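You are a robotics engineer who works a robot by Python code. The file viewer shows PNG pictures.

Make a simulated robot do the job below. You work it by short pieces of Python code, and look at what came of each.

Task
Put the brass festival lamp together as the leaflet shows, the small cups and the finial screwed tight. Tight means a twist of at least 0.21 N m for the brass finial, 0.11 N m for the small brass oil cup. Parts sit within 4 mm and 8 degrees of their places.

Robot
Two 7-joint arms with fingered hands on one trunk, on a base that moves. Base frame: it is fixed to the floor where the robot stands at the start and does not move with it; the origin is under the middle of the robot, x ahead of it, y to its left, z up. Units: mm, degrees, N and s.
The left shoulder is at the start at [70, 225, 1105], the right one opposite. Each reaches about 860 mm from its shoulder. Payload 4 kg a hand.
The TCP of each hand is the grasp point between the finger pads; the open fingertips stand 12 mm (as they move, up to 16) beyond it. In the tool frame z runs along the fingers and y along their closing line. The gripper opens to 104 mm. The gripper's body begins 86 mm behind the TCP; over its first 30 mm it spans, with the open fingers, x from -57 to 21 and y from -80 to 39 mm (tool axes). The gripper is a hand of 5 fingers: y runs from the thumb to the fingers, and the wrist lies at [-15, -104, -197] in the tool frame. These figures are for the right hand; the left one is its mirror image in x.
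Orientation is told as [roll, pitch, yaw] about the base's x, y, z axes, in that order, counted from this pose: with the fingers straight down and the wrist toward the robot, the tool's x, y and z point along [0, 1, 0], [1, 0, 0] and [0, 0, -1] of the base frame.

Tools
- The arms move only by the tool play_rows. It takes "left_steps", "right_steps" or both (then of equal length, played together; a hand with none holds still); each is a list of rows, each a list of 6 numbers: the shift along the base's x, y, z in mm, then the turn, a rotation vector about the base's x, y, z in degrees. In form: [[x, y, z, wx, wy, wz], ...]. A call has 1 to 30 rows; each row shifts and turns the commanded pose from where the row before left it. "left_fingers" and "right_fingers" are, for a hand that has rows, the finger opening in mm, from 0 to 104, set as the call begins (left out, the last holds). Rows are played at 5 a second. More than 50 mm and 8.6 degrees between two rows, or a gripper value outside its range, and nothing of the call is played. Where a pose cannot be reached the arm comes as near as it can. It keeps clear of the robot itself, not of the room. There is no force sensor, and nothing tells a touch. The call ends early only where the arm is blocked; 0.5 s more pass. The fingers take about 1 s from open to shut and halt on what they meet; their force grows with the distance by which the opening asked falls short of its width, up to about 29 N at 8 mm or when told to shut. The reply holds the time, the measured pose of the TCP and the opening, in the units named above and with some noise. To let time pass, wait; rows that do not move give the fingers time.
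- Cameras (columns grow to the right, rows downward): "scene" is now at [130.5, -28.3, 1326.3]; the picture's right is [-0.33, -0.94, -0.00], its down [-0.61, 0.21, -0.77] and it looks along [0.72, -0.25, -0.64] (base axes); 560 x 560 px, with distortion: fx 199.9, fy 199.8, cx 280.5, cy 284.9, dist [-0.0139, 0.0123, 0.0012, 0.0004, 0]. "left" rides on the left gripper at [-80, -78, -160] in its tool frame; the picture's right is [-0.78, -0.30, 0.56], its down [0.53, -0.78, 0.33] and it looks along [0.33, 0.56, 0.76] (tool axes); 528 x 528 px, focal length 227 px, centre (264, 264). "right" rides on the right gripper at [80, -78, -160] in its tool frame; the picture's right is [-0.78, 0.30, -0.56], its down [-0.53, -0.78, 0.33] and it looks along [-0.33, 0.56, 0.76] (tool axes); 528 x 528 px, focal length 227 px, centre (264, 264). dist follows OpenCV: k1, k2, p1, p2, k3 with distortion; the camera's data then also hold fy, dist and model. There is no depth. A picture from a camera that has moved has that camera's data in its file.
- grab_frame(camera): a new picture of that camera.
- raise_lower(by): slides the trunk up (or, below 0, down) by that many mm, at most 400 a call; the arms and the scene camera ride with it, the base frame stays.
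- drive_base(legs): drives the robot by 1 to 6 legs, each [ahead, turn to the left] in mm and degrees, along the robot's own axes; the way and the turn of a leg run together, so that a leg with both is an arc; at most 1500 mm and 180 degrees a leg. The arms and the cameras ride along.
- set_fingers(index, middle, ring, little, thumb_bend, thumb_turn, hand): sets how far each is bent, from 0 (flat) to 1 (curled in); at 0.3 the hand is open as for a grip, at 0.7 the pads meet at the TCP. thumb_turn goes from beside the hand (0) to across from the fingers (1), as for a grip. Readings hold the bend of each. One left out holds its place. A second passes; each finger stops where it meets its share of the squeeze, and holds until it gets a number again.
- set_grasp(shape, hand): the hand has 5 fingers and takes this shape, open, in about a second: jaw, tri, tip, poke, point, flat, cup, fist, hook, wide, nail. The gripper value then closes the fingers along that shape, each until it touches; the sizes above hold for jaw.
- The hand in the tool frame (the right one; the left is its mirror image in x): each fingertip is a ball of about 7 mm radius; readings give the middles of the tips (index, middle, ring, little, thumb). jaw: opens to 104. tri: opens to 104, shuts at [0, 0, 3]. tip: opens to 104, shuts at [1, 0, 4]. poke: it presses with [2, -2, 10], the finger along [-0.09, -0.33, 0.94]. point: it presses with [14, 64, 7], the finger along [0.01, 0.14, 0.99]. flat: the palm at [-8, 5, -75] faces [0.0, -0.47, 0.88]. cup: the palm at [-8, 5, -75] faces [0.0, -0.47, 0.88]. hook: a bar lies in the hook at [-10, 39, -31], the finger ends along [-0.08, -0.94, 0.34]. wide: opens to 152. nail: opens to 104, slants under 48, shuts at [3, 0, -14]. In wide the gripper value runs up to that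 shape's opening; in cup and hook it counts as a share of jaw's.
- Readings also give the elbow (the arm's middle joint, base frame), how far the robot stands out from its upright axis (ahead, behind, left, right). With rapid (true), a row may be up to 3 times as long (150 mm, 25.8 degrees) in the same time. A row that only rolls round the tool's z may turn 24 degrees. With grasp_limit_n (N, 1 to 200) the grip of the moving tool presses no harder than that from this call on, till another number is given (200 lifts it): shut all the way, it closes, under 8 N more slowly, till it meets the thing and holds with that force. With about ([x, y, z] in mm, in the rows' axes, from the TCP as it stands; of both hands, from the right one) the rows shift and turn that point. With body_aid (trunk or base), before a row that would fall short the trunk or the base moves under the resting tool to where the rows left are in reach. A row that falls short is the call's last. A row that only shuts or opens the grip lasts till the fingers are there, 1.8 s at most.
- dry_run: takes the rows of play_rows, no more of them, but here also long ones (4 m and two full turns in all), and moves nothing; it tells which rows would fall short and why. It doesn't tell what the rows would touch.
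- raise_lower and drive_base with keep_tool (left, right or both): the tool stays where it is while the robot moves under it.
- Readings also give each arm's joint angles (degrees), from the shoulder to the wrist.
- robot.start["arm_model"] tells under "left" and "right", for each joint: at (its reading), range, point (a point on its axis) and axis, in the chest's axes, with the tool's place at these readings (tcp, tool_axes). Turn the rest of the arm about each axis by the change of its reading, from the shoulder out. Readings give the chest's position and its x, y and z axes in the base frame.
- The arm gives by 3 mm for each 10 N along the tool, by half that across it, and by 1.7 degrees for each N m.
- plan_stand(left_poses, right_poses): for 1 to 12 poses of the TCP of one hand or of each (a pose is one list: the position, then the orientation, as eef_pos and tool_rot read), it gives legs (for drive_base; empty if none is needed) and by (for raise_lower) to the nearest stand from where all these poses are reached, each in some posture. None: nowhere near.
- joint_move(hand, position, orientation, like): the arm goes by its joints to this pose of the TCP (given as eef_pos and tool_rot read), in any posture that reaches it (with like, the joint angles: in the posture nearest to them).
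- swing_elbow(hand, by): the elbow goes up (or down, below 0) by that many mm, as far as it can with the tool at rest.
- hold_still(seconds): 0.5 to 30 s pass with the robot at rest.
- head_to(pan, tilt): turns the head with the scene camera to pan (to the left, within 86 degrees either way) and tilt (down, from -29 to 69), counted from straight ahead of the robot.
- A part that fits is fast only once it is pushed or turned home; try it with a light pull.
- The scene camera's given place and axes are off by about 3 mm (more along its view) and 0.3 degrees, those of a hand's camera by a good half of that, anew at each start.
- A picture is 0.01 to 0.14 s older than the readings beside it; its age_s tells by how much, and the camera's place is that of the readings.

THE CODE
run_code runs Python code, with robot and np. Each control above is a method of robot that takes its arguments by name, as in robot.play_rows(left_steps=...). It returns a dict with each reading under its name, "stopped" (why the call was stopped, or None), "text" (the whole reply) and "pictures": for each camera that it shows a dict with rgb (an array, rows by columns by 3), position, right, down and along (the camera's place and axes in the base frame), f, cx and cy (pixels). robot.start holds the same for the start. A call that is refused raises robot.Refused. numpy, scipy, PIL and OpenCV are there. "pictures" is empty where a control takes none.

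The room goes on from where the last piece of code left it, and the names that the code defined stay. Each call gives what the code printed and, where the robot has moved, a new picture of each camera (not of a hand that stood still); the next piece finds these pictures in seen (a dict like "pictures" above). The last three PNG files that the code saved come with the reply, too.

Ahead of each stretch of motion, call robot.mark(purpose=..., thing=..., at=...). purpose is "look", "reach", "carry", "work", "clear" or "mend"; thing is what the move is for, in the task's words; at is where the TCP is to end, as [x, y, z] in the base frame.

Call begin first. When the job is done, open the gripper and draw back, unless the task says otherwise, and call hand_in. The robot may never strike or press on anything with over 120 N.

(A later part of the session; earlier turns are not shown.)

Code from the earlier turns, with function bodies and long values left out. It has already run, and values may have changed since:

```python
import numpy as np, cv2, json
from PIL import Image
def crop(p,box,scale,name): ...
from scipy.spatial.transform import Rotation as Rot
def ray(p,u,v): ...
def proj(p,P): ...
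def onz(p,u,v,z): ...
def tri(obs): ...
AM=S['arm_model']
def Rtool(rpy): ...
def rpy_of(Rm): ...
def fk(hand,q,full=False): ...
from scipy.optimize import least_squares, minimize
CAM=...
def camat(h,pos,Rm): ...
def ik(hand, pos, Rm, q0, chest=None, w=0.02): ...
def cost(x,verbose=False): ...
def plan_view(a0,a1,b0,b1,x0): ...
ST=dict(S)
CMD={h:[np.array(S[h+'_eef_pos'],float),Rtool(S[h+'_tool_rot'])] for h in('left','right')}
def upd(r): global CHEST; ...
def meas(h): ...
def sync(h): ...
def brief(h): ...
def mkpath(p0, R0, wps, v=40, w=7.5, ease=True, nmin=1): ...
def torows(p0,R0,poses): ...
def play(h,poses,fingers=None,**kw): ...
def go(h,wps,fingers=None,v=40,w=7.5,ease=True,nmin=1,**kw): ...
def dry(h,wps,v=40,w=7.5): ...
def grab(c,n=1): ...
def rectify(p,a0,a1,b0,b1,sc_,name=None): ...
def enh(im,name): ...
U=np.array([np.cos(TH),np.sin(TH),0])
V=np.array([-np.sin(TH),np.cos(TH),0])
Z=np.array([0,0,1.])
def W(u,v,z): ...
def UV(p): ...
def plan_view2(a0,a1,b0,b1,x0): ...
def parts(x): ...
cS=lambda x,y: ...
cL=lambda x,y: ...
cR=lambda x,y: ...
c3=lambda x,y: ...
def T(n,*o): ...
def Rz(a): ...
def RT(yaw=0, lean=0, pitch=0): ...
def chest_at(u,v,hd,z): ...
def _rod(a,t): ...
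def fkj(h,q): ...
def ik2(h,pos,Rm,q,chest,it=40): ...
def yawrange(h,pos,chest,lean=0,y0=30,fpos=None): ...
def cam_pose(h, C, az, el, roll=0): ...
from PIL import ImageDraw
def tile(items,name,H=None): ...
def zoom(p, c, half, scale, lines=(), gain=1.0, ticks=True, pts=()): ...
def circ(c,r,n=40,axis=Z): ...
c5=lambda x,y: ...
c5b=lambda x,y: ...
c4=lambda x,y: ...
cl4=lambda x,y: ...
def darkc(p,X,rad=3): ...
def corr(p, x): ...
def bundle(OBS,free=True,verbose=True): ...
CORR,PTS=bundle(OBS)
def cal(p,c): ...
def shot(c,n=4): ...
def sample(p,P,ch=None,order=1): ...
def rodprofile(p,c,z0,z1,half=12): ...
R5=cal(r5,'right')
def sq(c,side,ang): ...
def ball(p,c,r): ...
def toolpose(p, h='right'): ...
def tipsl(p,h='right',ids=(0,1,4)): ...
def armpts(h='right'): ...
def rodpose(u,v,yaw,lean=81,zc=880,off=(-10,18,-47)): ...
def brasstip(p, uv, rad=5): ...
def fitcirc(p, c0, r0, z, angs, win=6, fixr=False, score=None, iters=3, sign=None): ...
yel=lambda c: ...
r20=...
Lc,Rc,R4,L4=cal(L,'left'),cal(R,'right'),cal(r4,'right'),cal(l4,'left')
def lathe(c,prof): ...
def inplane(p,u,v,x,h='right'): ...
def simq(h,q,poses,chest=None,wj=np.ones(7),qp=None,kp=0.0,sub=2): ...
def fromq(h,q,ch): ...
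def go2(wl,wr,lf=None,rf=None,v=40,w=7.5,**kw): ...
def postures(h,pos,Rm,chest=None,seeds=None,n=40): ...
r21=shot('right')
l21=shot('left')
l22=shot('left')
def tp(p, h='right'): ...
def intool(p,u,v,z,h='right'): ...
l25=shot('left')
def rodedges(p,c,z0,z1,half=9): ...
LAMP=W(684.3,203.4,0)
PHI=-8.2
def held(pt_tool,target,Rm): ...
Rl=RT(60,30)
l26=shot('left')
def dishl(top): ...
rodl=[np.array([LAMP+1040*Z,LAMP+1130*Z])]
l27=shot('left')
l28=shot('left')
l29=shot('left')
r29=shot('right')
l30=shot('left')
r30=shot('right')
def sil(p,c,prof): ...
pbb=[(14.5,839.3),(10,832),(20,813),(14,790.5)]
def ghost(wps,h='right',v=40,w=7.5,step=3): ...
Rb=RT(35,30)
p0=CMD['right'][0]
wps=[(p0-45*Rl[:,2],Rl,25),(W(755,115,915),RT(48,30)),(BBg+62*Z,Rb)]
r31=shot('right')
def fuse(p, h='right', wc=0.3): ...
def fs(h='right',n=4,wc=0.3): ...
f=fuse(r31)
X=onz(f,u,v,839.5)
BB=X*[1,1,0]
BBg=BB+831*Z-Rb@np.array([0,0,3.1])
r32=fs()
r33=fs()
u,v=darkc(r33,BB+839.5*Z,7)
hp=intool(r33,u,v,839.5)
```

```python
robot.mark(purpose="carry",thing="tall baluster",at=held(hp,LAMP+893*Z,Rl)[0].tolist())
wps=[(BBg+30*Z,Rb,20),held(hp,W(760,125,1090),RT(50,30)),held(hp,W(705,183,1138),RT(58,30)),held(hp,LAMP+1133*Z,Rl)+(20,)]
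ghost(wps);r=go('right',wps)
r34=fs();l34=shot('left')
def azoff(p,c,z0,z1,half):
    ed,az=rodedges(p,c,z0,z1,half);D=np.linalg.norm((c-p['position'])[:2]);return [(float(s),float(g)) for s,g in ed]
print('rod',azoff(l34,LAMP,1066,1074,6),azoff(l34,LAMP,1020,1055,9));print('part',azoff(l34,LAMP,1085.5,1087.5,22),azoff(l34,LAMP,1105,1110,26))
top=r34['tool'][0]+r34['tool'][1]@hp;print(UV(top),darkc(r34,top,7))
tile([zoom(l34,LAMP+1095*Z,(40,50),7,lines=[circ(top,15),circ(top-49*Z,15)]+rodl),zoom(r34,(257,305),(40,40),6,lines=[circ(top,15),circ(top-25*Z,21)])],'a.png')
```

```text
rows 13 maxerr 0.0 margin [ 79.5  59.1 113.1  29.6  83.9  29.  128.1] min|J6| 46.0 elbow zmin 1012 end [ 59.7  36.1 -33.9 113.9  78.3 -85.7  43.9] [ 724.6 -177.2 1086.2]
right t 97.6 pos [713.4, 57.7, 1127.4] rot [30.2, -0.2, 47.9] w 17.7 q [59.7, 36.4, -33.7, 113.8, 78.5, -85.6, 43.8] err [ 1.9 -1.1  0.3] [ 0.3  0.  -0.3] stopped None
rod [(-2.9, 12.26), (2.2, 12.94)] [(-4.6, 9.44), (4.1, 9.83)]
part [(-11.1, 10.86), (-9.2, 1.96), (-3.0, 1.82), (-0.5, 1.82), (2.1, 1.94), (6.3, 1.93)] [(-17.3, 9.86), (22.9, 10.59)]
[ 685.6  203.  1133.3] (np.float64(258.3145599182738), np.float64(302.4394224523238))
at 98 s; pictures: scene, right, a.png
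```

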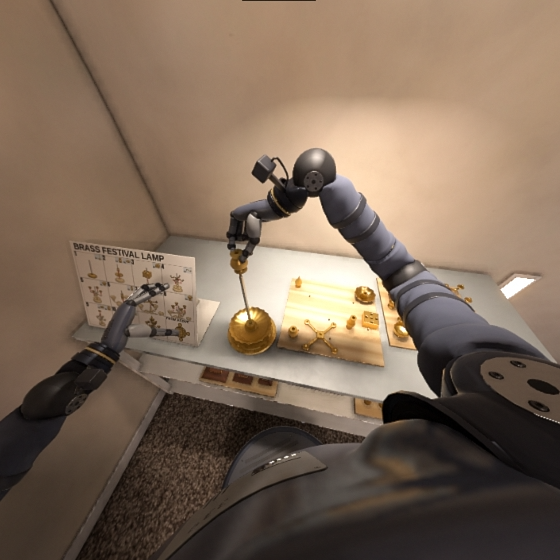

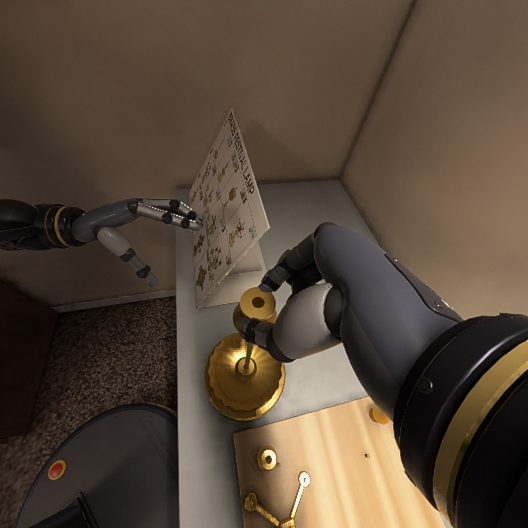

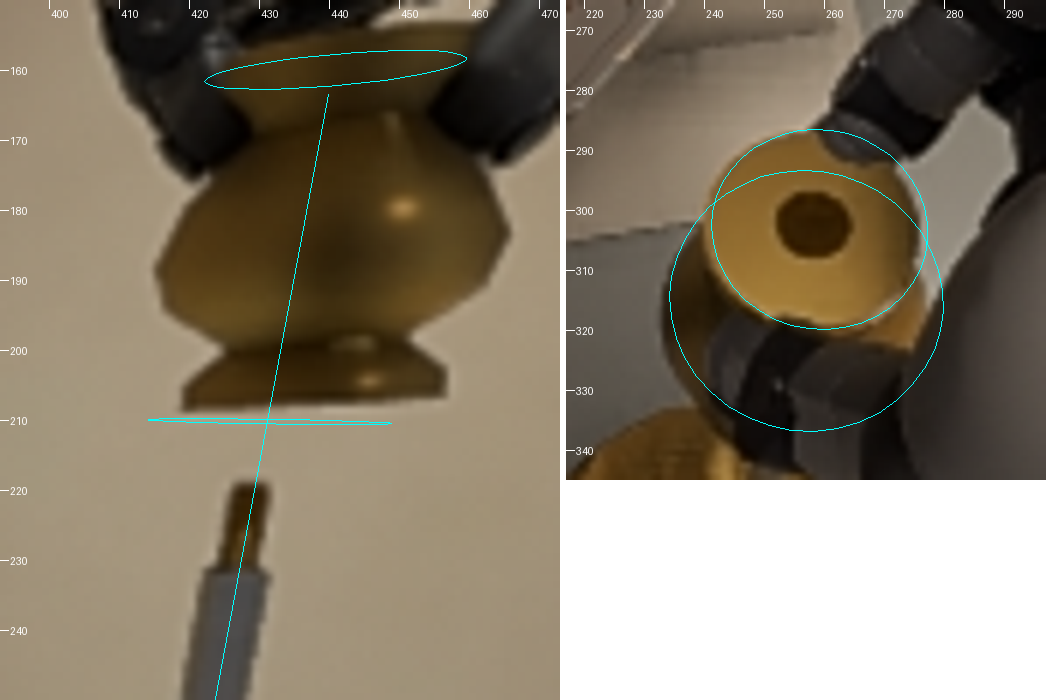

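```python
def los(p,c):
    d=(c-p['position'])*[1,1,0];d/=np.linalg.norm(d);return d,np.cross(d,Z)
def facing(p,c,z0,z1,half,sc_=8,name=None):
    d,e=los(p,c);s=np.arange(-half,half,1/sc_);zs=np.arange(z1,z0,-1/sc_)
    return sample(p,c*[1,1,0]+s[None,:,None]*e+zs[:,None,None]*Z,order=3).clip(0,255).astype(np.uint8)
def symfit(p,c,z0,z1,half,x0=(0,0),fixt=False):
    # offset (to the picture's right, at z0) and tilt (deg, top to the right) of an outline against the wall
    d,e=los(p,c);s=np.arange(0.25,half,0.25);zs=np.arange(0,z1-z0,0.25);Sg,Zg=np.meshgrid(s,zs);c0=c*[1,1,0]
    def img(x,sg):
        t=np.radians(0 if fixt else x[1]);a=x[0]+sg*Sg*np.cos(t)+Zg*np.sin(t);b=z0-sg*Sg*np.sin(t)+Zg*np.cos(t)
        col=sample(p,c0+a[...,None]*e+b[...,None]*Z)[...,2];bg=np.percentile(col[:,-6:],60)
        return np.clip((0.8*bg-col)/(0.35*bg),0,1)
    f=lambda x:np.mean((img(x,1)-img(x,-1))**2)
    best=min((minimize(f,[x0[0]+a,x0[1]],method='Nelder-Mead',options=dict(initial_simplex=np.array([[x0[0]+a,x0[1]],[x0[0]+a+1,x0[1]],[x0[0]+a,x0[1]+2]]),xatol=0.02,fatol=1e-7)) for a in(-2,0,2)),key=lambda o:o.fun)
    return best.x.round(2).tolist(),round(best.fun,4)
print('rod',symfit(l34,LAMP,1064,1075,8,fixt=True),'part',symfit(l34,LAMP,1085,1112,26,(4,-3)))
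def grid(im,half,z0,z1,sc_=8):
    im=Image.fromarray(im);d=ImageDraw.Draw(im);d.line([(half*sc_,0),(half*sc_,im.height)],fill=(0,255,255))
    for z in range(int(z0//10+1)*10,int(z1),10):d.line([(0,(z1-z)*sc_),(10,(z1-z)*sc_)],fill=(255,255,255));d.text((12,(z1-z)*sc_-5),str(z),fill=(255,255,255))
    return im
def face(p,c,z0,z1,half,sc_=8,gain=1.3): return grid(np.clip(facing(p,c,z0,z1,half,sc_)*gain,0,255).astype(np.uint8),half,z0,z1,sc_)
tile([face(l34,LAMP,1055,1145,35,6)],'a.png')
```

```text
rod ([-0.41, -1.58], np.float64(0.0031)) part ([4.68, -4.43], np.float64(0.0013))
at 98 s; pictures: a.png
```

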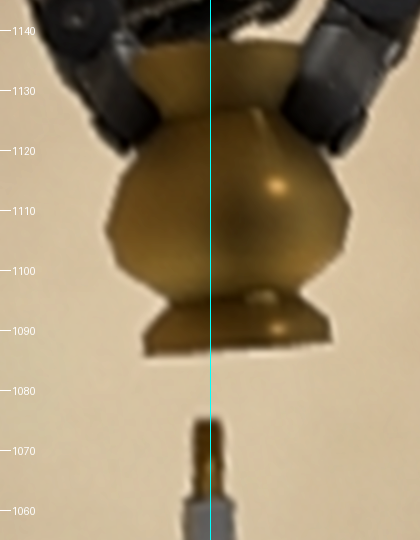

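```python
def adjust(h,pivot,rotvec_deg,shift):
    p,Rm=CMD[h];Rr=Rot.from_rotvec(np.radians(rotvec_deg)).as_matrix()
    return (pivot+Rr@(p-pivot)+shift,Rr@Rm)
dL,eL=los(l34,LAMP)
t=adjust('right',LAMP+1087*Z+4.55*eL,dL*4.4,-4.95*eL-6*Z)
r=go('right',[t],v=6,w=2.5)
r35=fs();l35=shot('left')
print('rod',symfit(l35,LAMP,1064,1075,8,fixt=True),'part',symfit(l35,LAMP,1079,1106,26,(0,0)))
tile([face(l35,LAMP,1055,1145,35,6),zoom(r35,(255,320),(40,55),5)],'a.png')
```

```text
right t 98.5 pos [713.9, 59.7, 1121.2] rot [30.3, -4.2, 48.0] w 18.4 q [56.4, 37.6, -32.6, 116.4, 76.2, -81.5, 42.3] err [ 1.2 -0.5 -0.1] [-0.1  0.2 -0.2] stopped None
rod ([-0.47, -1.53], np.float64(0.0043)) part ([-0.16, -0.12], np.float64(0.0013))
at 98 s; pictures: scene, right, a.png
```

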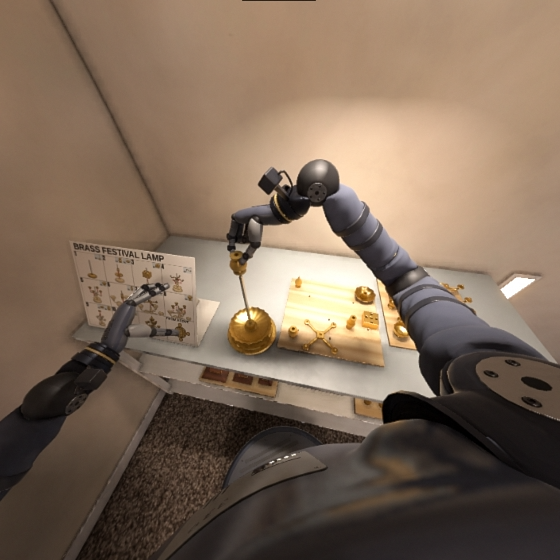

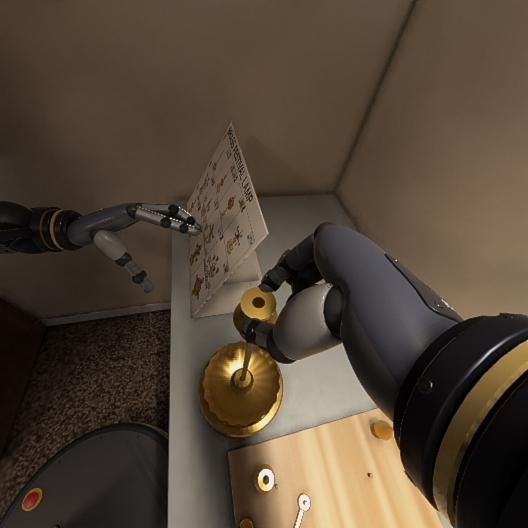

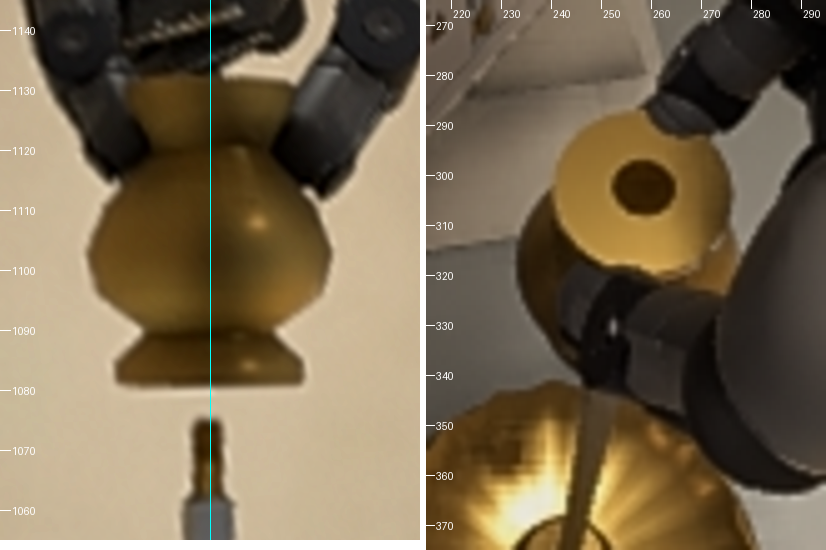

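```python
p0,R1=CMD['right'];P_over=p0.copy()
r=go('right',[(p0-28*Z,R1)],v=7)
l36=shot('left');r36=fs()
print('part',symfit(l36,LAMP,1054,1078,26,(0,0)))
tile([face(l36,LAMP,1035,1115,35,5),zoom(r36,(255,320),(40,55),4)],'a.png')
```

```text
right t 99.8 pos [712.9, 60.0, 1092.6] rot [30.2, -4.2, 48.2] w 18.4 q [52.3, 38.3, -33.3, 117.2, 74.0, -78.5, 40.6] err [ 0.2 -0.2 -0.7] [-0.1  0.1  0. ] stopped None
part ([-0.8, -0.03], np.float64(0.0007))
at 100 s; pictures: scene, right, a.png
```

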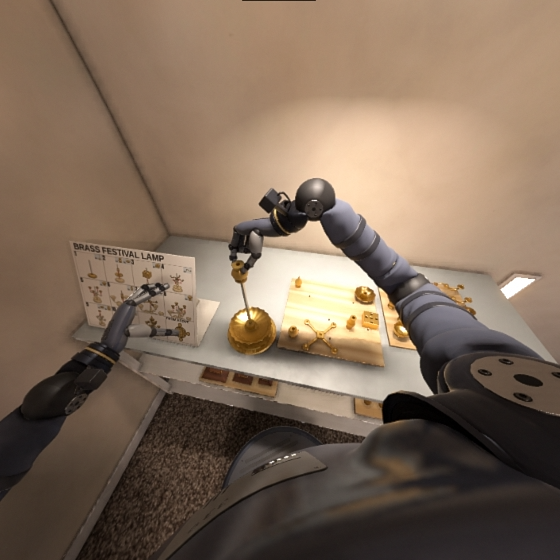

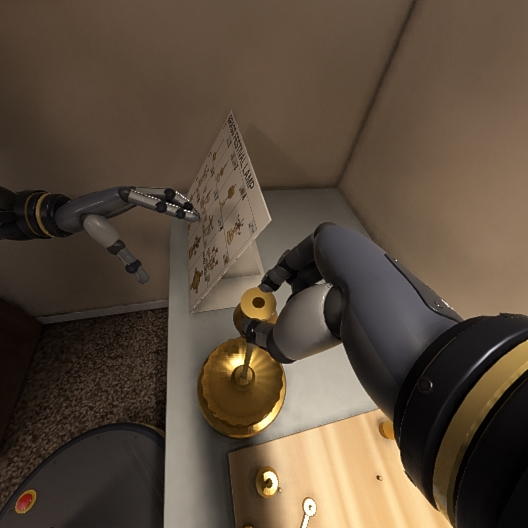

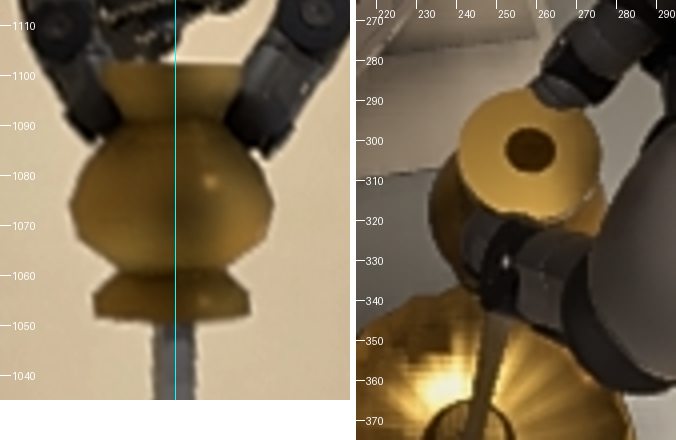

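```python
p0,R1=CMD['right']
r=go('right',[(p0-15*Z,R1,12),(p0-196*Z,R1,26),(p0-210*Z,R1,7)])
l37=shot('left')
robot.mark(purpose="clear",thing="tall baluster",at=CMD['right'][0].tolist())
r=play('right',[tuple(CMD['right'])],fingers=50)
l38=shot('left');r38=fs()
tile([zoom(l37,LAMP+868*Z,(35,40),6,lines=[circ(LAMP+893*Z,15),circ(LAMP+843*Z,15)]),zoom(l38,LAMP+868*Z,(35,40),6,lines=[circ(LAMP+893*Z,15),circ(LAMP+843*Z,15)])],'a.png')
HB=PTS['hub']*[1,1,0]
hc=[onz(R5,45+x/5.5,235+y/5.5,823.4) for x,y in((748,900),(886,818),(935,963),(797,1052))];print(UV(np.array(hc)))
hs=[onz(R5,45+x/5.5,235+y/5.5,823.4) for x,y in((828,880),(890,902),(861,984),(795,961))];print(UV(np.array(hs))-UV(HB))
```

```text
right t 102.6 pos [711.8, 60.1, 882.9] rot [30.2, -4.2, 48.2] w 18.4 q [27.7, 39.1, -40.0, 109.3, 61.9, -54.8, 23.4] err [-0.9 -0.1 -0.4] [-0.1  0.1  0. ] stopped None
[[ 771.4 -174.   823.4]
 [ 819.  -176.8  823.4]
 [ 816.3 -225.4  823.4]
 [ 768.9 -220.9  823.4]]
[[  1.4  16.8 823.4]
 [ 16.6  -0.7 823.4]
 [ -0.8 -16.4 823.4]
 [-16.2   1.8 823.4]]
at 104 s; pictures: scene, right, a.png
```

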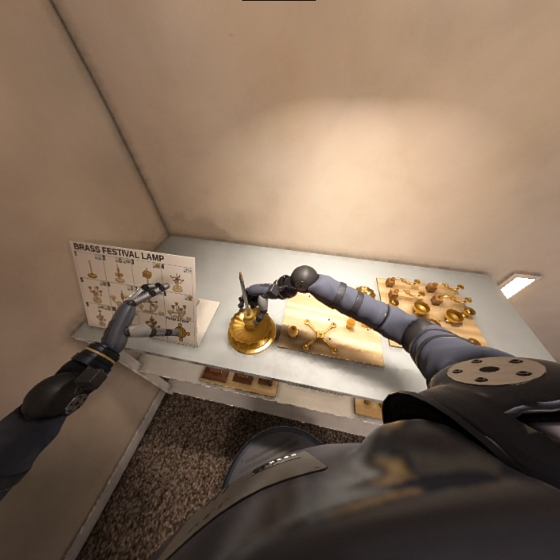

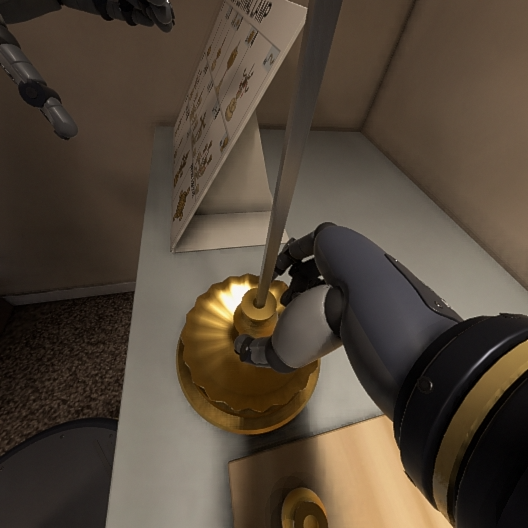

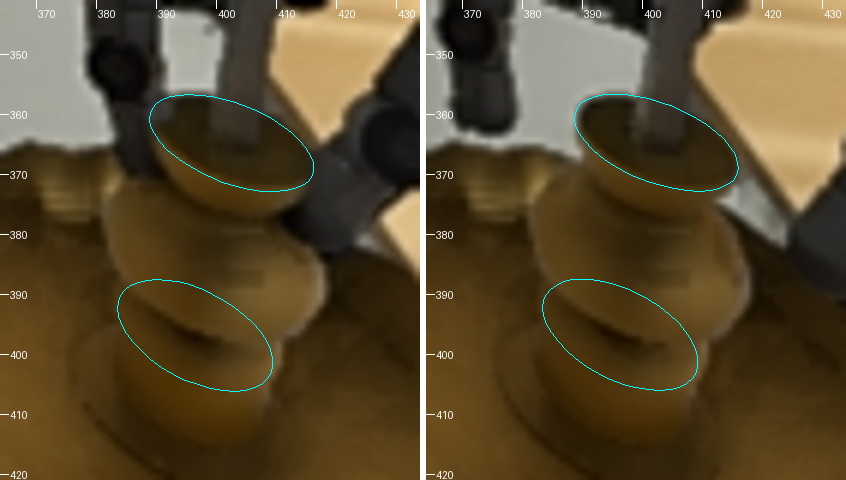

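```python
Rh=RT(86,30);HBg=HB+815.5*Z-Rh@np.array([0,0,3.1])
p0,R1=CMD['right']
wps=[(p0-40*R1[:,2]+0*Z,R1,25),(W(755,20,930),RT(72,30)),(W(790,-160,905),RT(84,30)),(HBg+62*Z,Rh)]
ghost(wps)
robot.mark(purpose="reach",thing="hub block",at=HBg.tolist())
r=go('right',wps,fingers=70)
r39=fs()
def hubl(c,ang,side=48):
    Rr=Rz(ang-11.8);return [sq(c,side,ang),sq(c,8,ang)]+[sq(c+Rr@np.array(o)*16.5,8,ang) for o in((1,0,0),(0,1,0),(-1,0,0),(0,-1,0))]
tile([zoom(r39,HB+823.4*Z,(45,45),8,lines=hubl(HB+823.4*Z,-4))],'a.png')
```

```text
rows 13 maxerr 0.0 margin [ 71.2  63.  107.7  33.3  39.9  28.9 110.6] min|J6| 56.0 elbow zmin 987 end [  5.2  74.9 -15.7  74.9 123.7 -86.1 -61.4] [ 613.2 -405.2 1120.5]
right t 107.3 pos [739.7, -358.0, 881.3] rot [30.2, 0.0, 74.0] w 70.1 q [5.0, 73.0, -12.7, 74.2, 121.2, -88.1, -60.1] err [2.1 0.2 1.1] [ 0.1  0.2 -0.2] stopped None
at 107 s; pictures: scene, right, a.png
```

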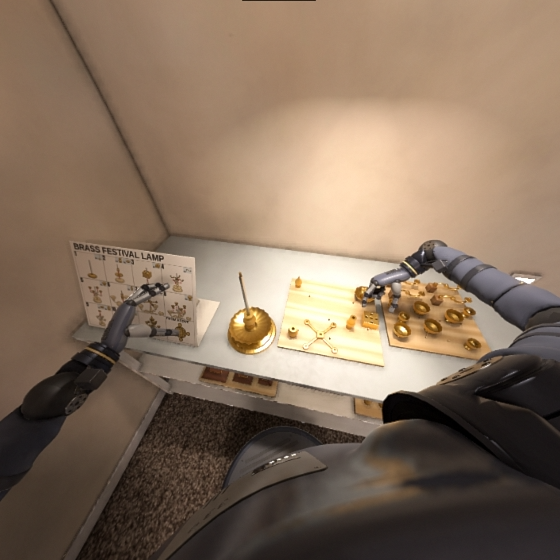

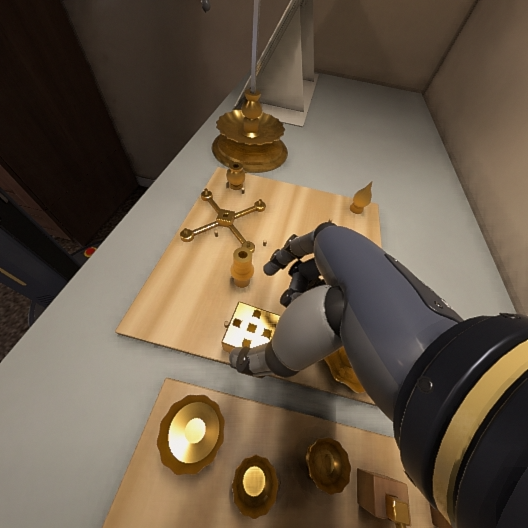

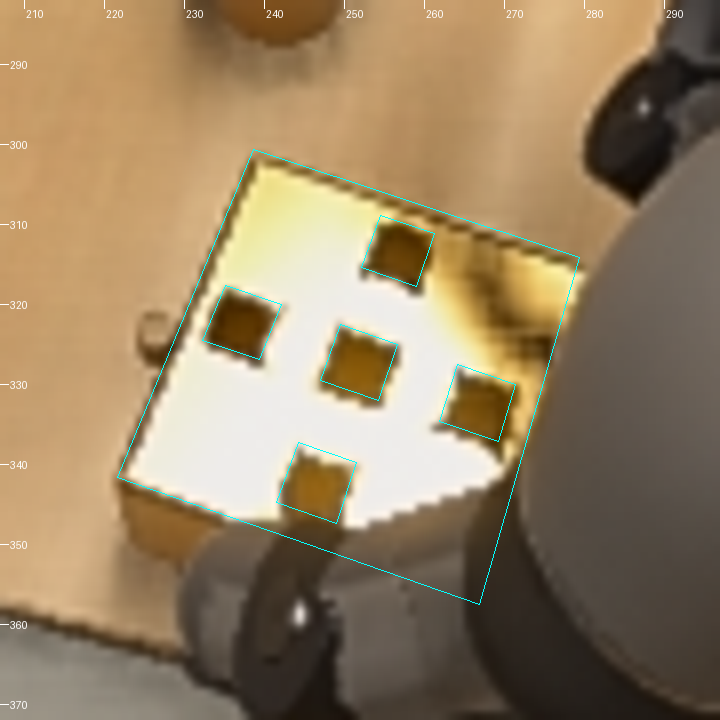

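```python
def hubfit(p,c,ang,z,rad=5.5):
    Rr=Rz(ang-11.8);O=np.array([(0,0,0),(1,0,0),(0,1,0),(-1,0,0),(0,-1,0)])*16.6
    Q=np.array([onz(p,*darkc(p,c*[1,1,0]+z*Z+Rr@o,int(rad)),z) for o in O]);return Q
Q=hubfit(r39,HB,-4,823.4);print(UV(Q))
HB=Q[0]*[1,1,0];a1=UV(Q[1]-Q[3]);print(np.degrees(np.arctan2(a1[1],a1[0])),np.linalg.norm(a1))
HBg=HB+815.5*Z-Rh@np.array([0,0,3.1])
r=go('right',[(HBg+20*Z,Rh,22),(HBg,Rh,12)])
r=play('right',[tuple(CMD['right'])],fingers=0,grasp_limit_n=20);brief('right');print(ST['right_fingertips'])
r40=fs();Q=hubfit(r40,HB,-4,823.4,6);print(UV(Q));hp=r40['tool'][1].T@(Q[0]-r40['tool'][0]);print(hp)
robot.mark(purpose="carry",thing="hub block",at=held(hp,LAMP+926*Z,RT(81.8,30))[0].tolist())
r=go('right',[(HBg+25*Z,Rh,14),(HBg+110*Z+20*V,Rh,35)])
r41=fs();top=r41['tool'][0]+r41['tool'][1]@hp;print(ST['right_fingertips'])
tile([zoom(r40,(257,305),(45,45),6,lines=hubl(Q[0],-4)),zoom(r41,(257,305),(45,45),6,lines=hubl(top,-4))],'a.png')
```

```text
[[ 793.8 -200.   823.4]
 [ 811.5 -201.8  823.4]
 [ 795.4 -183.5  823.4]
 [ 777.  -199.3  823.4]
 [ 793.5 -222.3  823.4]]
-4.149990813862714 34.525853751463835
right t 108.8 pos [738.1, -359.0, 817.5] rot [30.2, 0.1, 74.0] w 70.1 q [7.9, 65.7, -16.3, 66.9, 115.2, -87.6, -65.5] err [ 0.5 -0.5 -0.7] [-0.   0.2 -0.2] stopped None
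right t 110.5 pos [738.1, -359.0, 817.7] rot [30.2, 0.1, 74.0] w 45.1 q [7.9, 65.8, -16.3, 66.9, 115.2, -87.5, -65.5] err [ 0.5 -0.5 -0.5] [-0.   0.2 -0.2] stopped None
[[0.5, 30.1, 4.2], [-9.3, -3.5, -49.6], [-24.7, -7.7, -59.2], [-35.6, -7.7, -63.9], [-0.8, -29.6, 2.4]]
[[ 793.7 -200.3  823.4]
 [ 811.2 -202.2  823.4]
 [ 795.1 -184.2  823.4]
 [ 777.1 -199.5  823.4]
 [ 792.3 -217.5  823.4]]
[ 4.4  0.1 -3.5]
right t 112.8 pos [741.8, -338.2, 928.9] rot [30.2, 0.1, 74.0] w 40.5 q [5.2, 77.3, -10.6, 80.9, 124.4, -87.6, -53.5] err [0.1 0.8 0.7] [-0.   0.2 -0.2] stopped None
[[-1.3, 30.1, 4.6], [-9.1, -2.8, -58.6], [-24.6, -3.8, -65.3], [-36.5, -6.0, -70.9], [1.5, -29.2, 3.4]]
at 113 s; pictures: scene, right, a.png
```

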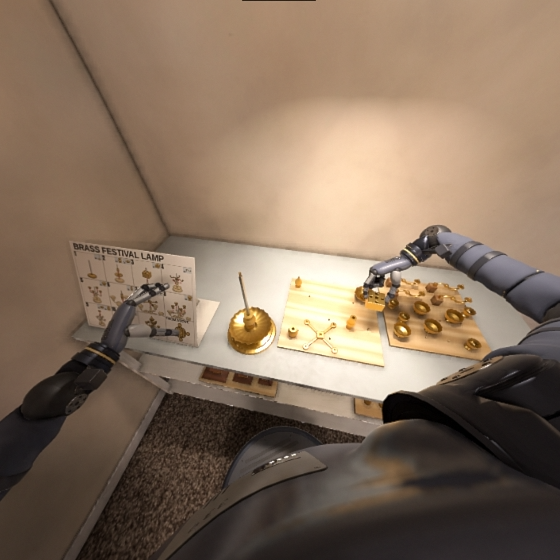

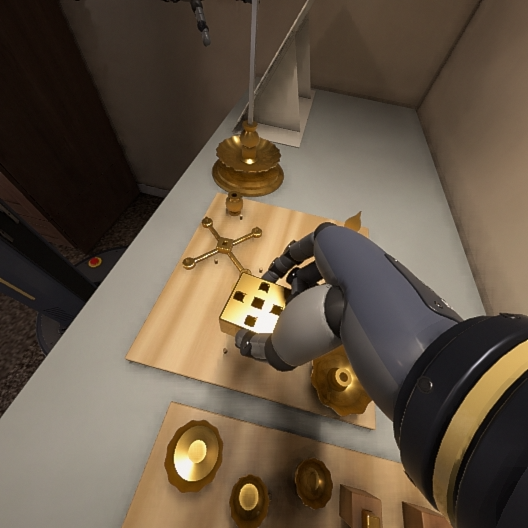

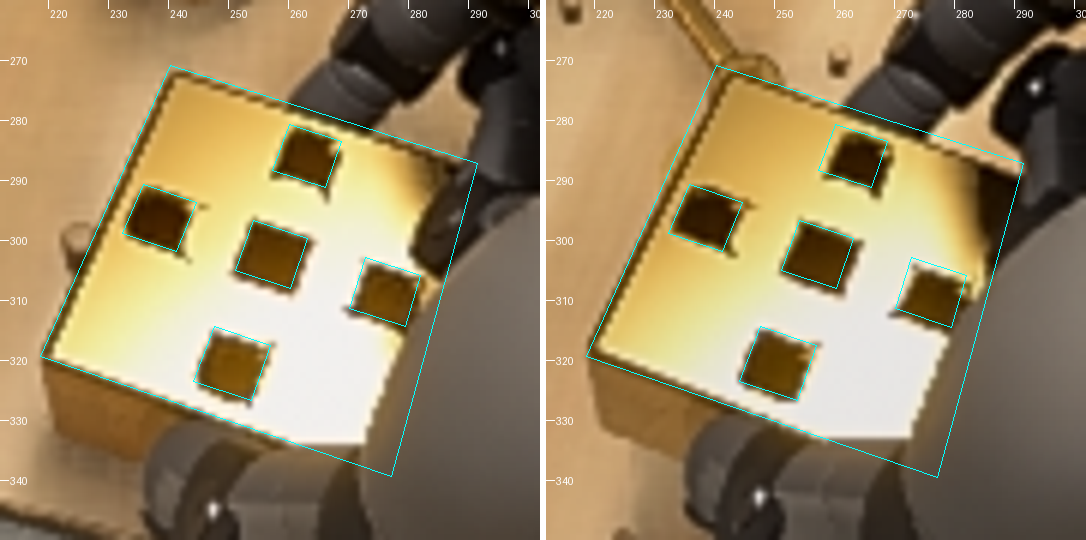

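```python
Rh2=RT(82.8,30);hp=hp+np.array([-0.4,-0.2,0])
wps=[held(hp,W(740,60,1100),RT(84,30)),held(hp,W(700,165,1122),Rh2),held(hp,LAMP+1115*Z,Rh2)+(20,)]
ghost(wps);r=go('right',wps)
r42=fs();l42=shot('left');top=r42['tool'][0]+r42['tool'][1]@hp;print(UV(top))
def box(c,side,ang,h):
    a=sq(c,side,ang);b=sq(c-h*Z,side,ang);return [a,b]+[np.array([a[i],b[i]]) for i in range(4)]
tile([zoom(l42,LAMP+1090*Z,(50,42),7,gain=1.3,lines=box(top,48,PHI,33)+rodl),zoom(r42,(257,315),(45,55),6,lines=hubl(top,PHI)+box(top,48,PHI,33)+[np.array([LAMP+893*Z,LAMP+1000*Z])])],'a.png')
tile([face(l42,LAMP,1055,1130,42,8)],'b.png');print(azoff(l42,LAMP,1086,1098,40),azoff(l42,LAMP,1066,1074,6))
```

```text
rows 14 maxerr 0.0 margin [ 72.3  57.7 107.9  41.6  39.7  24.2 121.3] min|J6| 86.0 elbow zmin 1097 end [ 63.   34.7 -39.1 100.5  94.5 -85.6  16.6] [ 729.6 -164.  1096.6]
right t 116.1 pos [711.7, 58.3, 1109.3] rot [30.3, -0.1, 71.1] w 40.4 q [62.3, 34.1, -37.9, 100.4, 94.2, -86.4, 16.5] err [-1.4 -0.4 -0.7] [0.2 0.3 0.1] stopped None
[ 684.1  202.7 1114.9]
[(-30.3, 8.9), (32.0, 15.15)] [(-2.9, 12.82), (2.0, 13.63)]
at 116 s; pictures: scene, right, a.png, b.png
```

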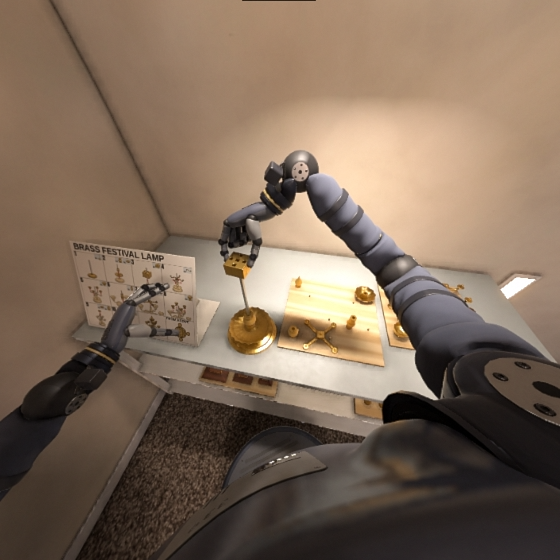

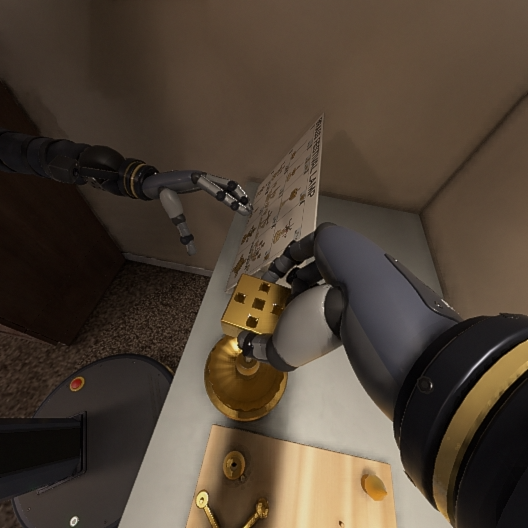

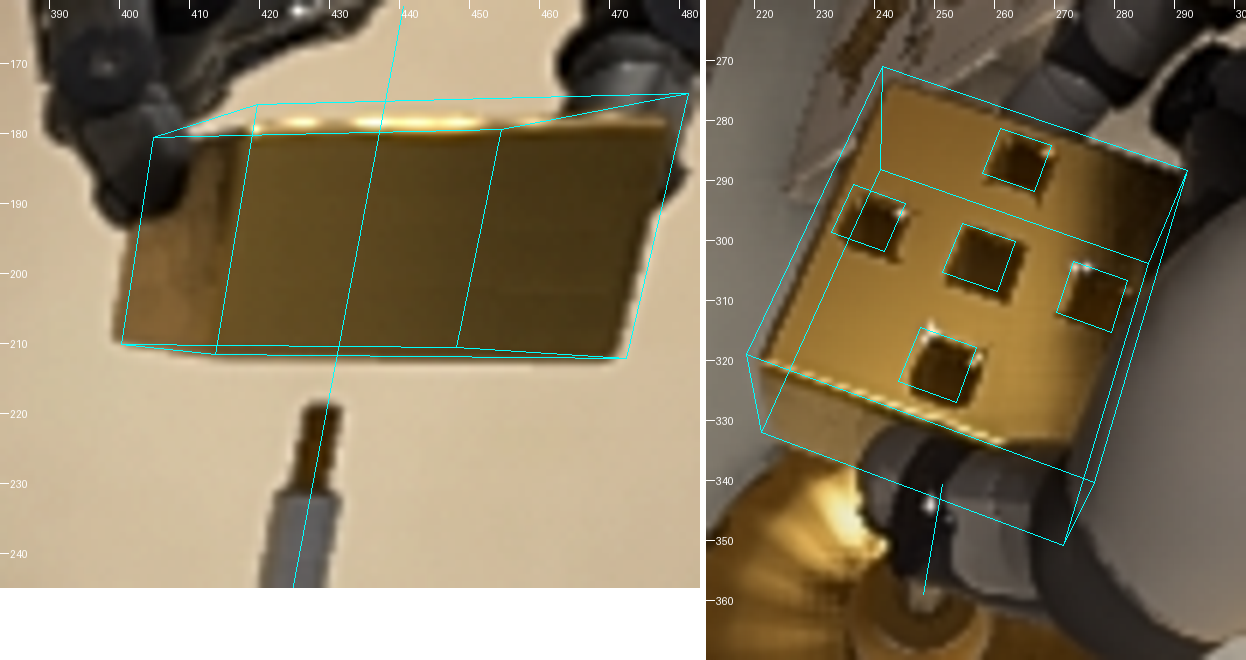

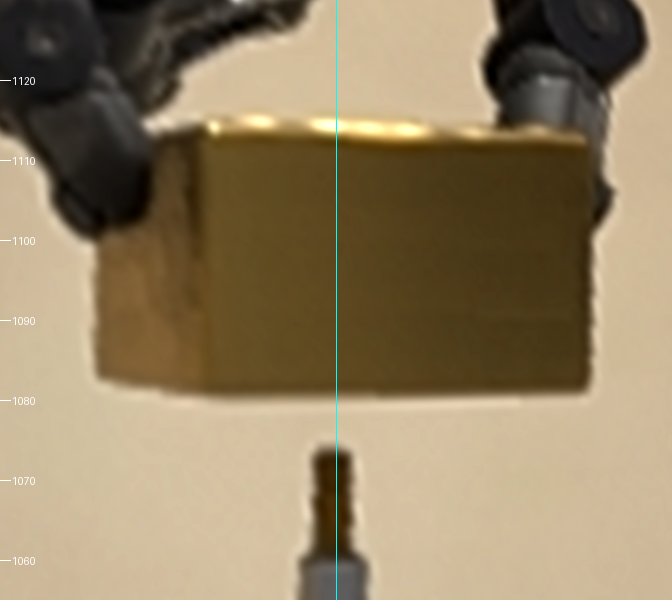

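```python
LP=[l21,l22,l25,l26,l27,l28,l29,l30,l34,l35,l36,l37,l38,l42]
LFIX={k:np.mean([p_[k] for p_ in LP],0) for k in('position','right','down','along')}
print(np.std([p_['position'] for p_ in LP],0),np.std([p_['along'] for p_ in LP],0)*57.3*10)
def ls(n=4):
    p=shot('left',n);p.update(LFIX);return p
p0,R1=CMD['right']
r=go('right',[(p0-14*Z,R1,7),(p0-26*Z,R1,4)])
l43=ls();r43=fs()
tile([face(l43,LAMP,1035,1110,42,6),zoom(r43,(257,305),(40,40),6)],'a.png');print(azoff(l43,LAMP,1060,1070,40),azoff(l43,LAMP,1020,1050,9))
```

```text
[0.2 0.1 0.3] [0.1 0.3 0.3]
right t 117.6 pos [713.4, 59.9, 1084.1] rot [29.9, -0.2, 71.1] w 40.4 q [59.7, 35.2, -39.5, 101.0, 93.0, -83.7, 14.3] err [0.3 1.2 0.1] [ 0.2 -0.2  0.1] stopped None
[(-30.3, 9.31), (31.7, 13.27)] [(-4.4, 9.9), (4.2, 9.47)]
at 118 s; pictures: scene, right, a.png
```

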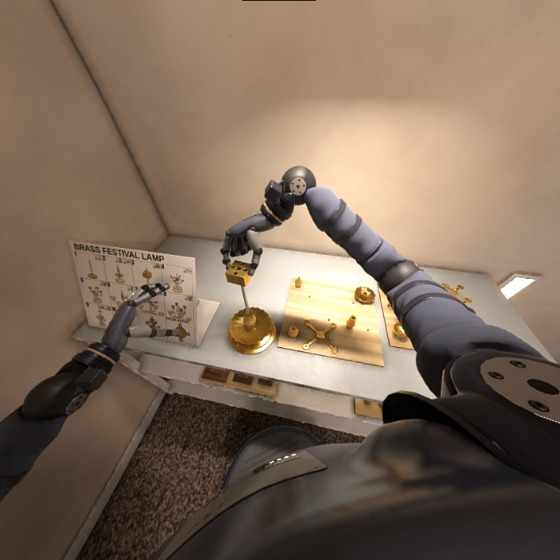

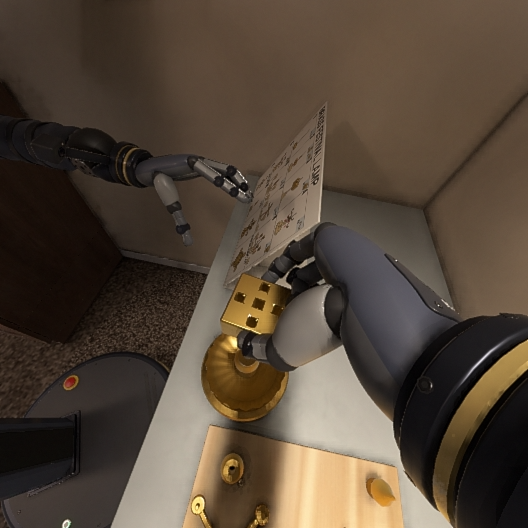

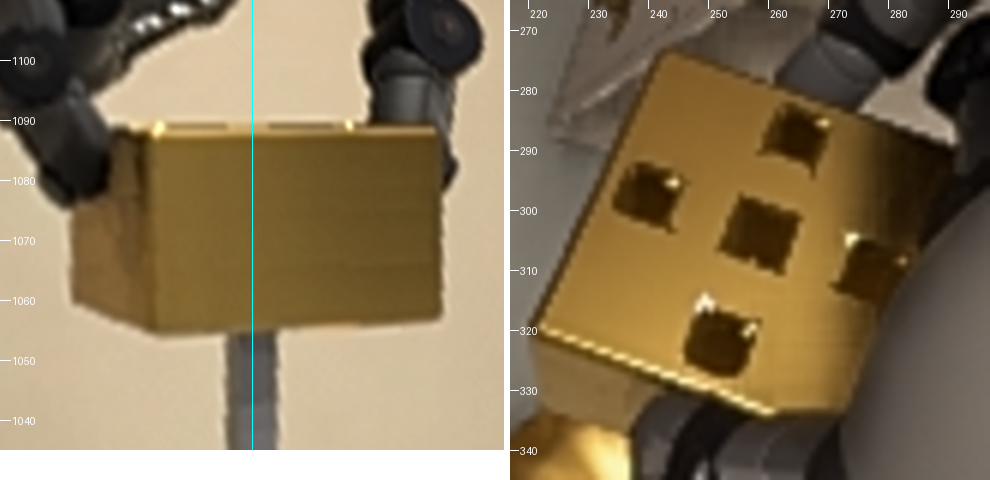

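```python
p0,R1=CMD['right']
r=go('right',[(p0-14*Z,R1,7),(p0-152*Z,R1,24),(p0-166*Z,R1,7)])
l44=ls();r44=fs()
robot.mark(purpose="clear",thing="hub block",at=CMD['right'][0].tolist())
r=play('right',[tuple(CMD['right'])],fingers=70)
l45=ls();r45=fs()
HT=923.3
tile([zoom(l44,LAMP+905*Z,(45,40),5,gain=1.3,lines=box(LAMP+HT*Z,48,PHI,30)),zoom(l45,LAMP+905*Z,(45,40),5,gain=1.3,lines=box(LAMP+HT*Z,48,PHI,30)),zoom(r45,(257,305),(40,40),6,lines=hubl(LAMP+HT*Z,PHI))],'a.png')
# the arms in their rack, from the earlier views
print(UV(LAMP))
tile([zoom(r21,(420,130),(70,60),7,gain=1.2)],'b.png')
```

```text
right t 120.0 pos [713.9, 59.6, 920.2] rot [29.9, -0.3, 71.1] w 40.4 q [42.0, 35.5, -43.6, 96.8, 84.9, -70.6, -0.9] err [0.8 0.9 2.2] [ 0.3 -0.2  0.1] stopped None
[684.3 203.4   0. ]
at 122 s; pictures: scene, right, a.png, b.png
```

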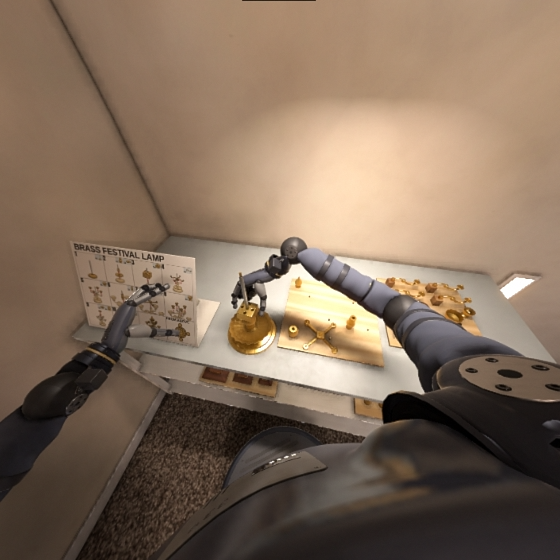

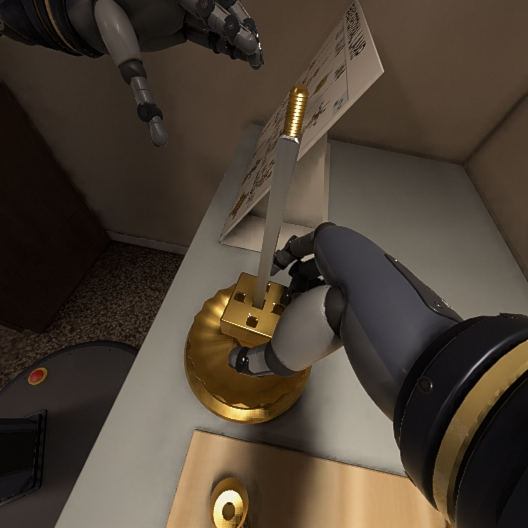

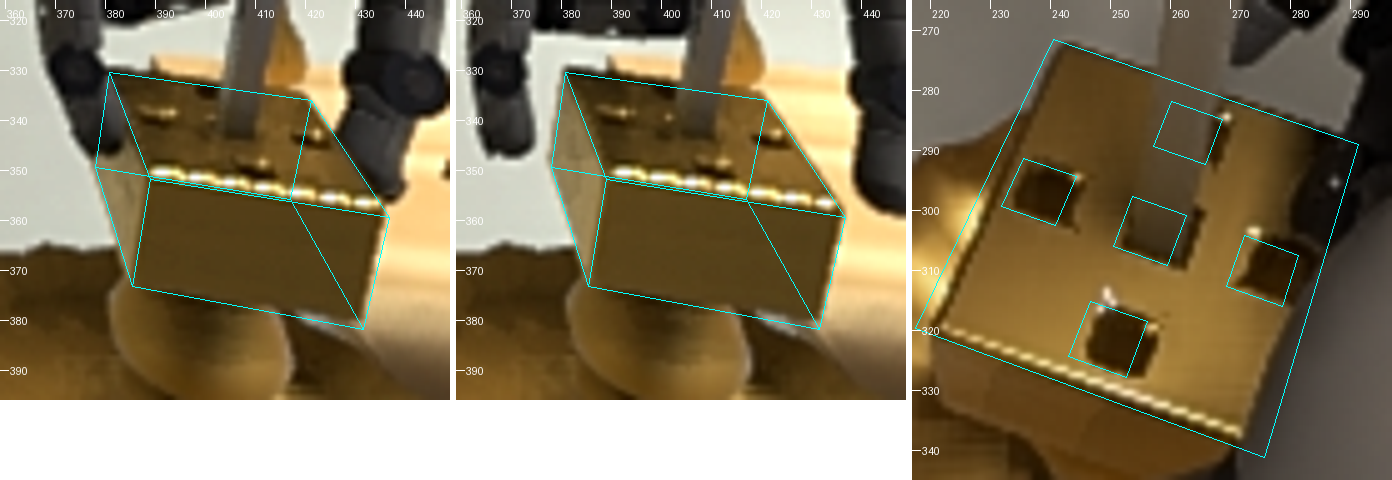

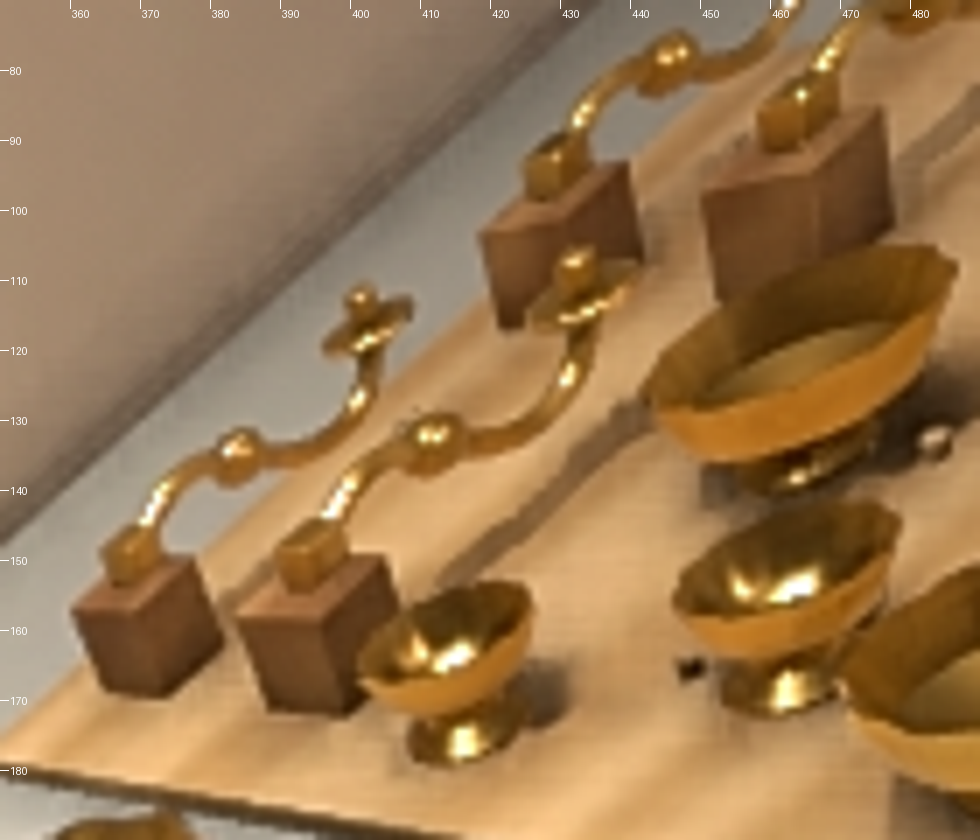

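```python
def cc(t,cam): return (cal(t[0],cam),)+t[1:]
c21=lambda x,y:(r21,350+x/7,70+y/7)
A4=lambda x,y:(R4,115+x/6,155+y/6);A5=lambda x,y:(R5,180+x/6,372+y/6);AL=lambda x,y:(L4,200+x/4.5,240+y/4.5)
K={}
K['k1']=T('knob1',c21(236,456),A4(653,201),A5(753,212),AL(511,148))
K['k2']=T('knob2',c21(432,441),A4(594,295),A5(643,340),AL(581,178))
K['k3']=T('knob3',c21(668,60),A4(932,412),A5(939,624),AL(640,101))
K['k4']=T('knob4',A4(896,513),A5(843,792),AL(714,126))
K['p1']=T('pin1',c21(359,292),A4(757,268),A5(826,346),AL(555,120))
K['p2']=T('pin2',c21(574,256),A4(707,364),A5(721,483),AL(629,145))
K['h1']=T('head1',c21(128,540),A4(573,135),A5(705,107),AL(468,157))
K['h2']=T('head2',c21(308,537),A4(510,236),A5(597,222),AL(544,189))
K['h3']=T('head3',c21(552,152),A4(866,359),A5(896,513),AL(614,107))
K['h4']=T('head4',c21(798,92),A4(826,461),A5(792,665),AL(690,133))
T('block2 corner',c21(314,622),A5(545,205))
def side(p,u0,v0,v1,z0,z1,sc_=8):
    vs=np.arange(v0,v1,-1/sc_);zs=np.arange(z1,z0,-1/sc_)
    im=Image.fromarray(np.clip(sample(p,u0*U+vs[None,:,None]*V+zs[:,None,None]*Z,order=3)*1.2,0,255).astype(np.uint8));d=ImageDraw.Draw(im)
    for z in range(int(z0//10+1)*10,int(z1),10):d.line([(0,(z1-z)*sc_),(10,(z1-z)*sc_)],fill=(255,255,255));d.text((12,(z1-z)*sc_-5),str(z),fill=(255,255,255))
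    for v_ in range(int(v1//10+1)*10,int(v0),10):d.line([((v0-v_)*sc_,0),((v0-v_)*sc_,10)],fill=(255,255,255));d.text(((v0-v_)*sc_+2,10),str(v_),fill=(255,255,255))
    return im
u2=UV(K['k2'])[0]
tile([side(r21,u2,-275,-420,790,865,7)],'a.png');tile([side(l21,u2,-275,-420,790,865,7)],'b.png')
```

```text
knob1 [ 998.7 -344.4  829.9] [[0.2, -0.3], [-0.2, 0.3], [-0.1, 0.1], [-0.4, -0.2]]
knob2 [ 935.1 -345.7  829.3] [[-0.3, -0.1], [-0.0, 0.4], [-0.0, -0.5], [0.2, -0.1]]
knob3 [1002.4 -503.1  829.9] [[-1.3, 0.3], [-0.0, -0.0], [0.4, -0.3], [0.8, 0.4]]
knob4 [ 938.9 -505.7  828.6] [[-0.0, -0.3], [0.4, -0.6], [0.6, 0.3]]
pin1 [ 999.8 -395.2  839.1] [[0.5, 1.0], [-0.0, -0.8], [0.6, 0.2], [0.5, 0.1]]
pin2 [ 935.8 -396.4  839.5] [[0.3, 0.8], [-0.1, -0.9], [0.7, 0.8], [0.4, 0.4]]
head1 [ 996.9 -302.1  833.5] [[-0.5, 0.7], [-0.3, 0.2], [0.6, 0.4], [0.2, -0.1]]
head2 [ 933.8 -305.3  832.1] [[0.1, 0.6], [-0.0, -0.5], [0.0, 1.1], [-0.3, -0.1]]
head3 [ 999.4 -460.7  834.5] [[-0.6, -0.2], [-0.0, -0.2], [0.1, 1.0], [-0.1, 0.4]]
head4 [ 935.1 -463.2  833.4] [[-0.5, 0.4], [-0.3, -0.5], [0.6, 2.3], [-0.3, 0.4]]
block2 corner [ 926.6 -294.2  817.2] [[-0.0, 0.0], [-0.0, 0.0]]
at 122 s; pictures: a.png, b.png
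```

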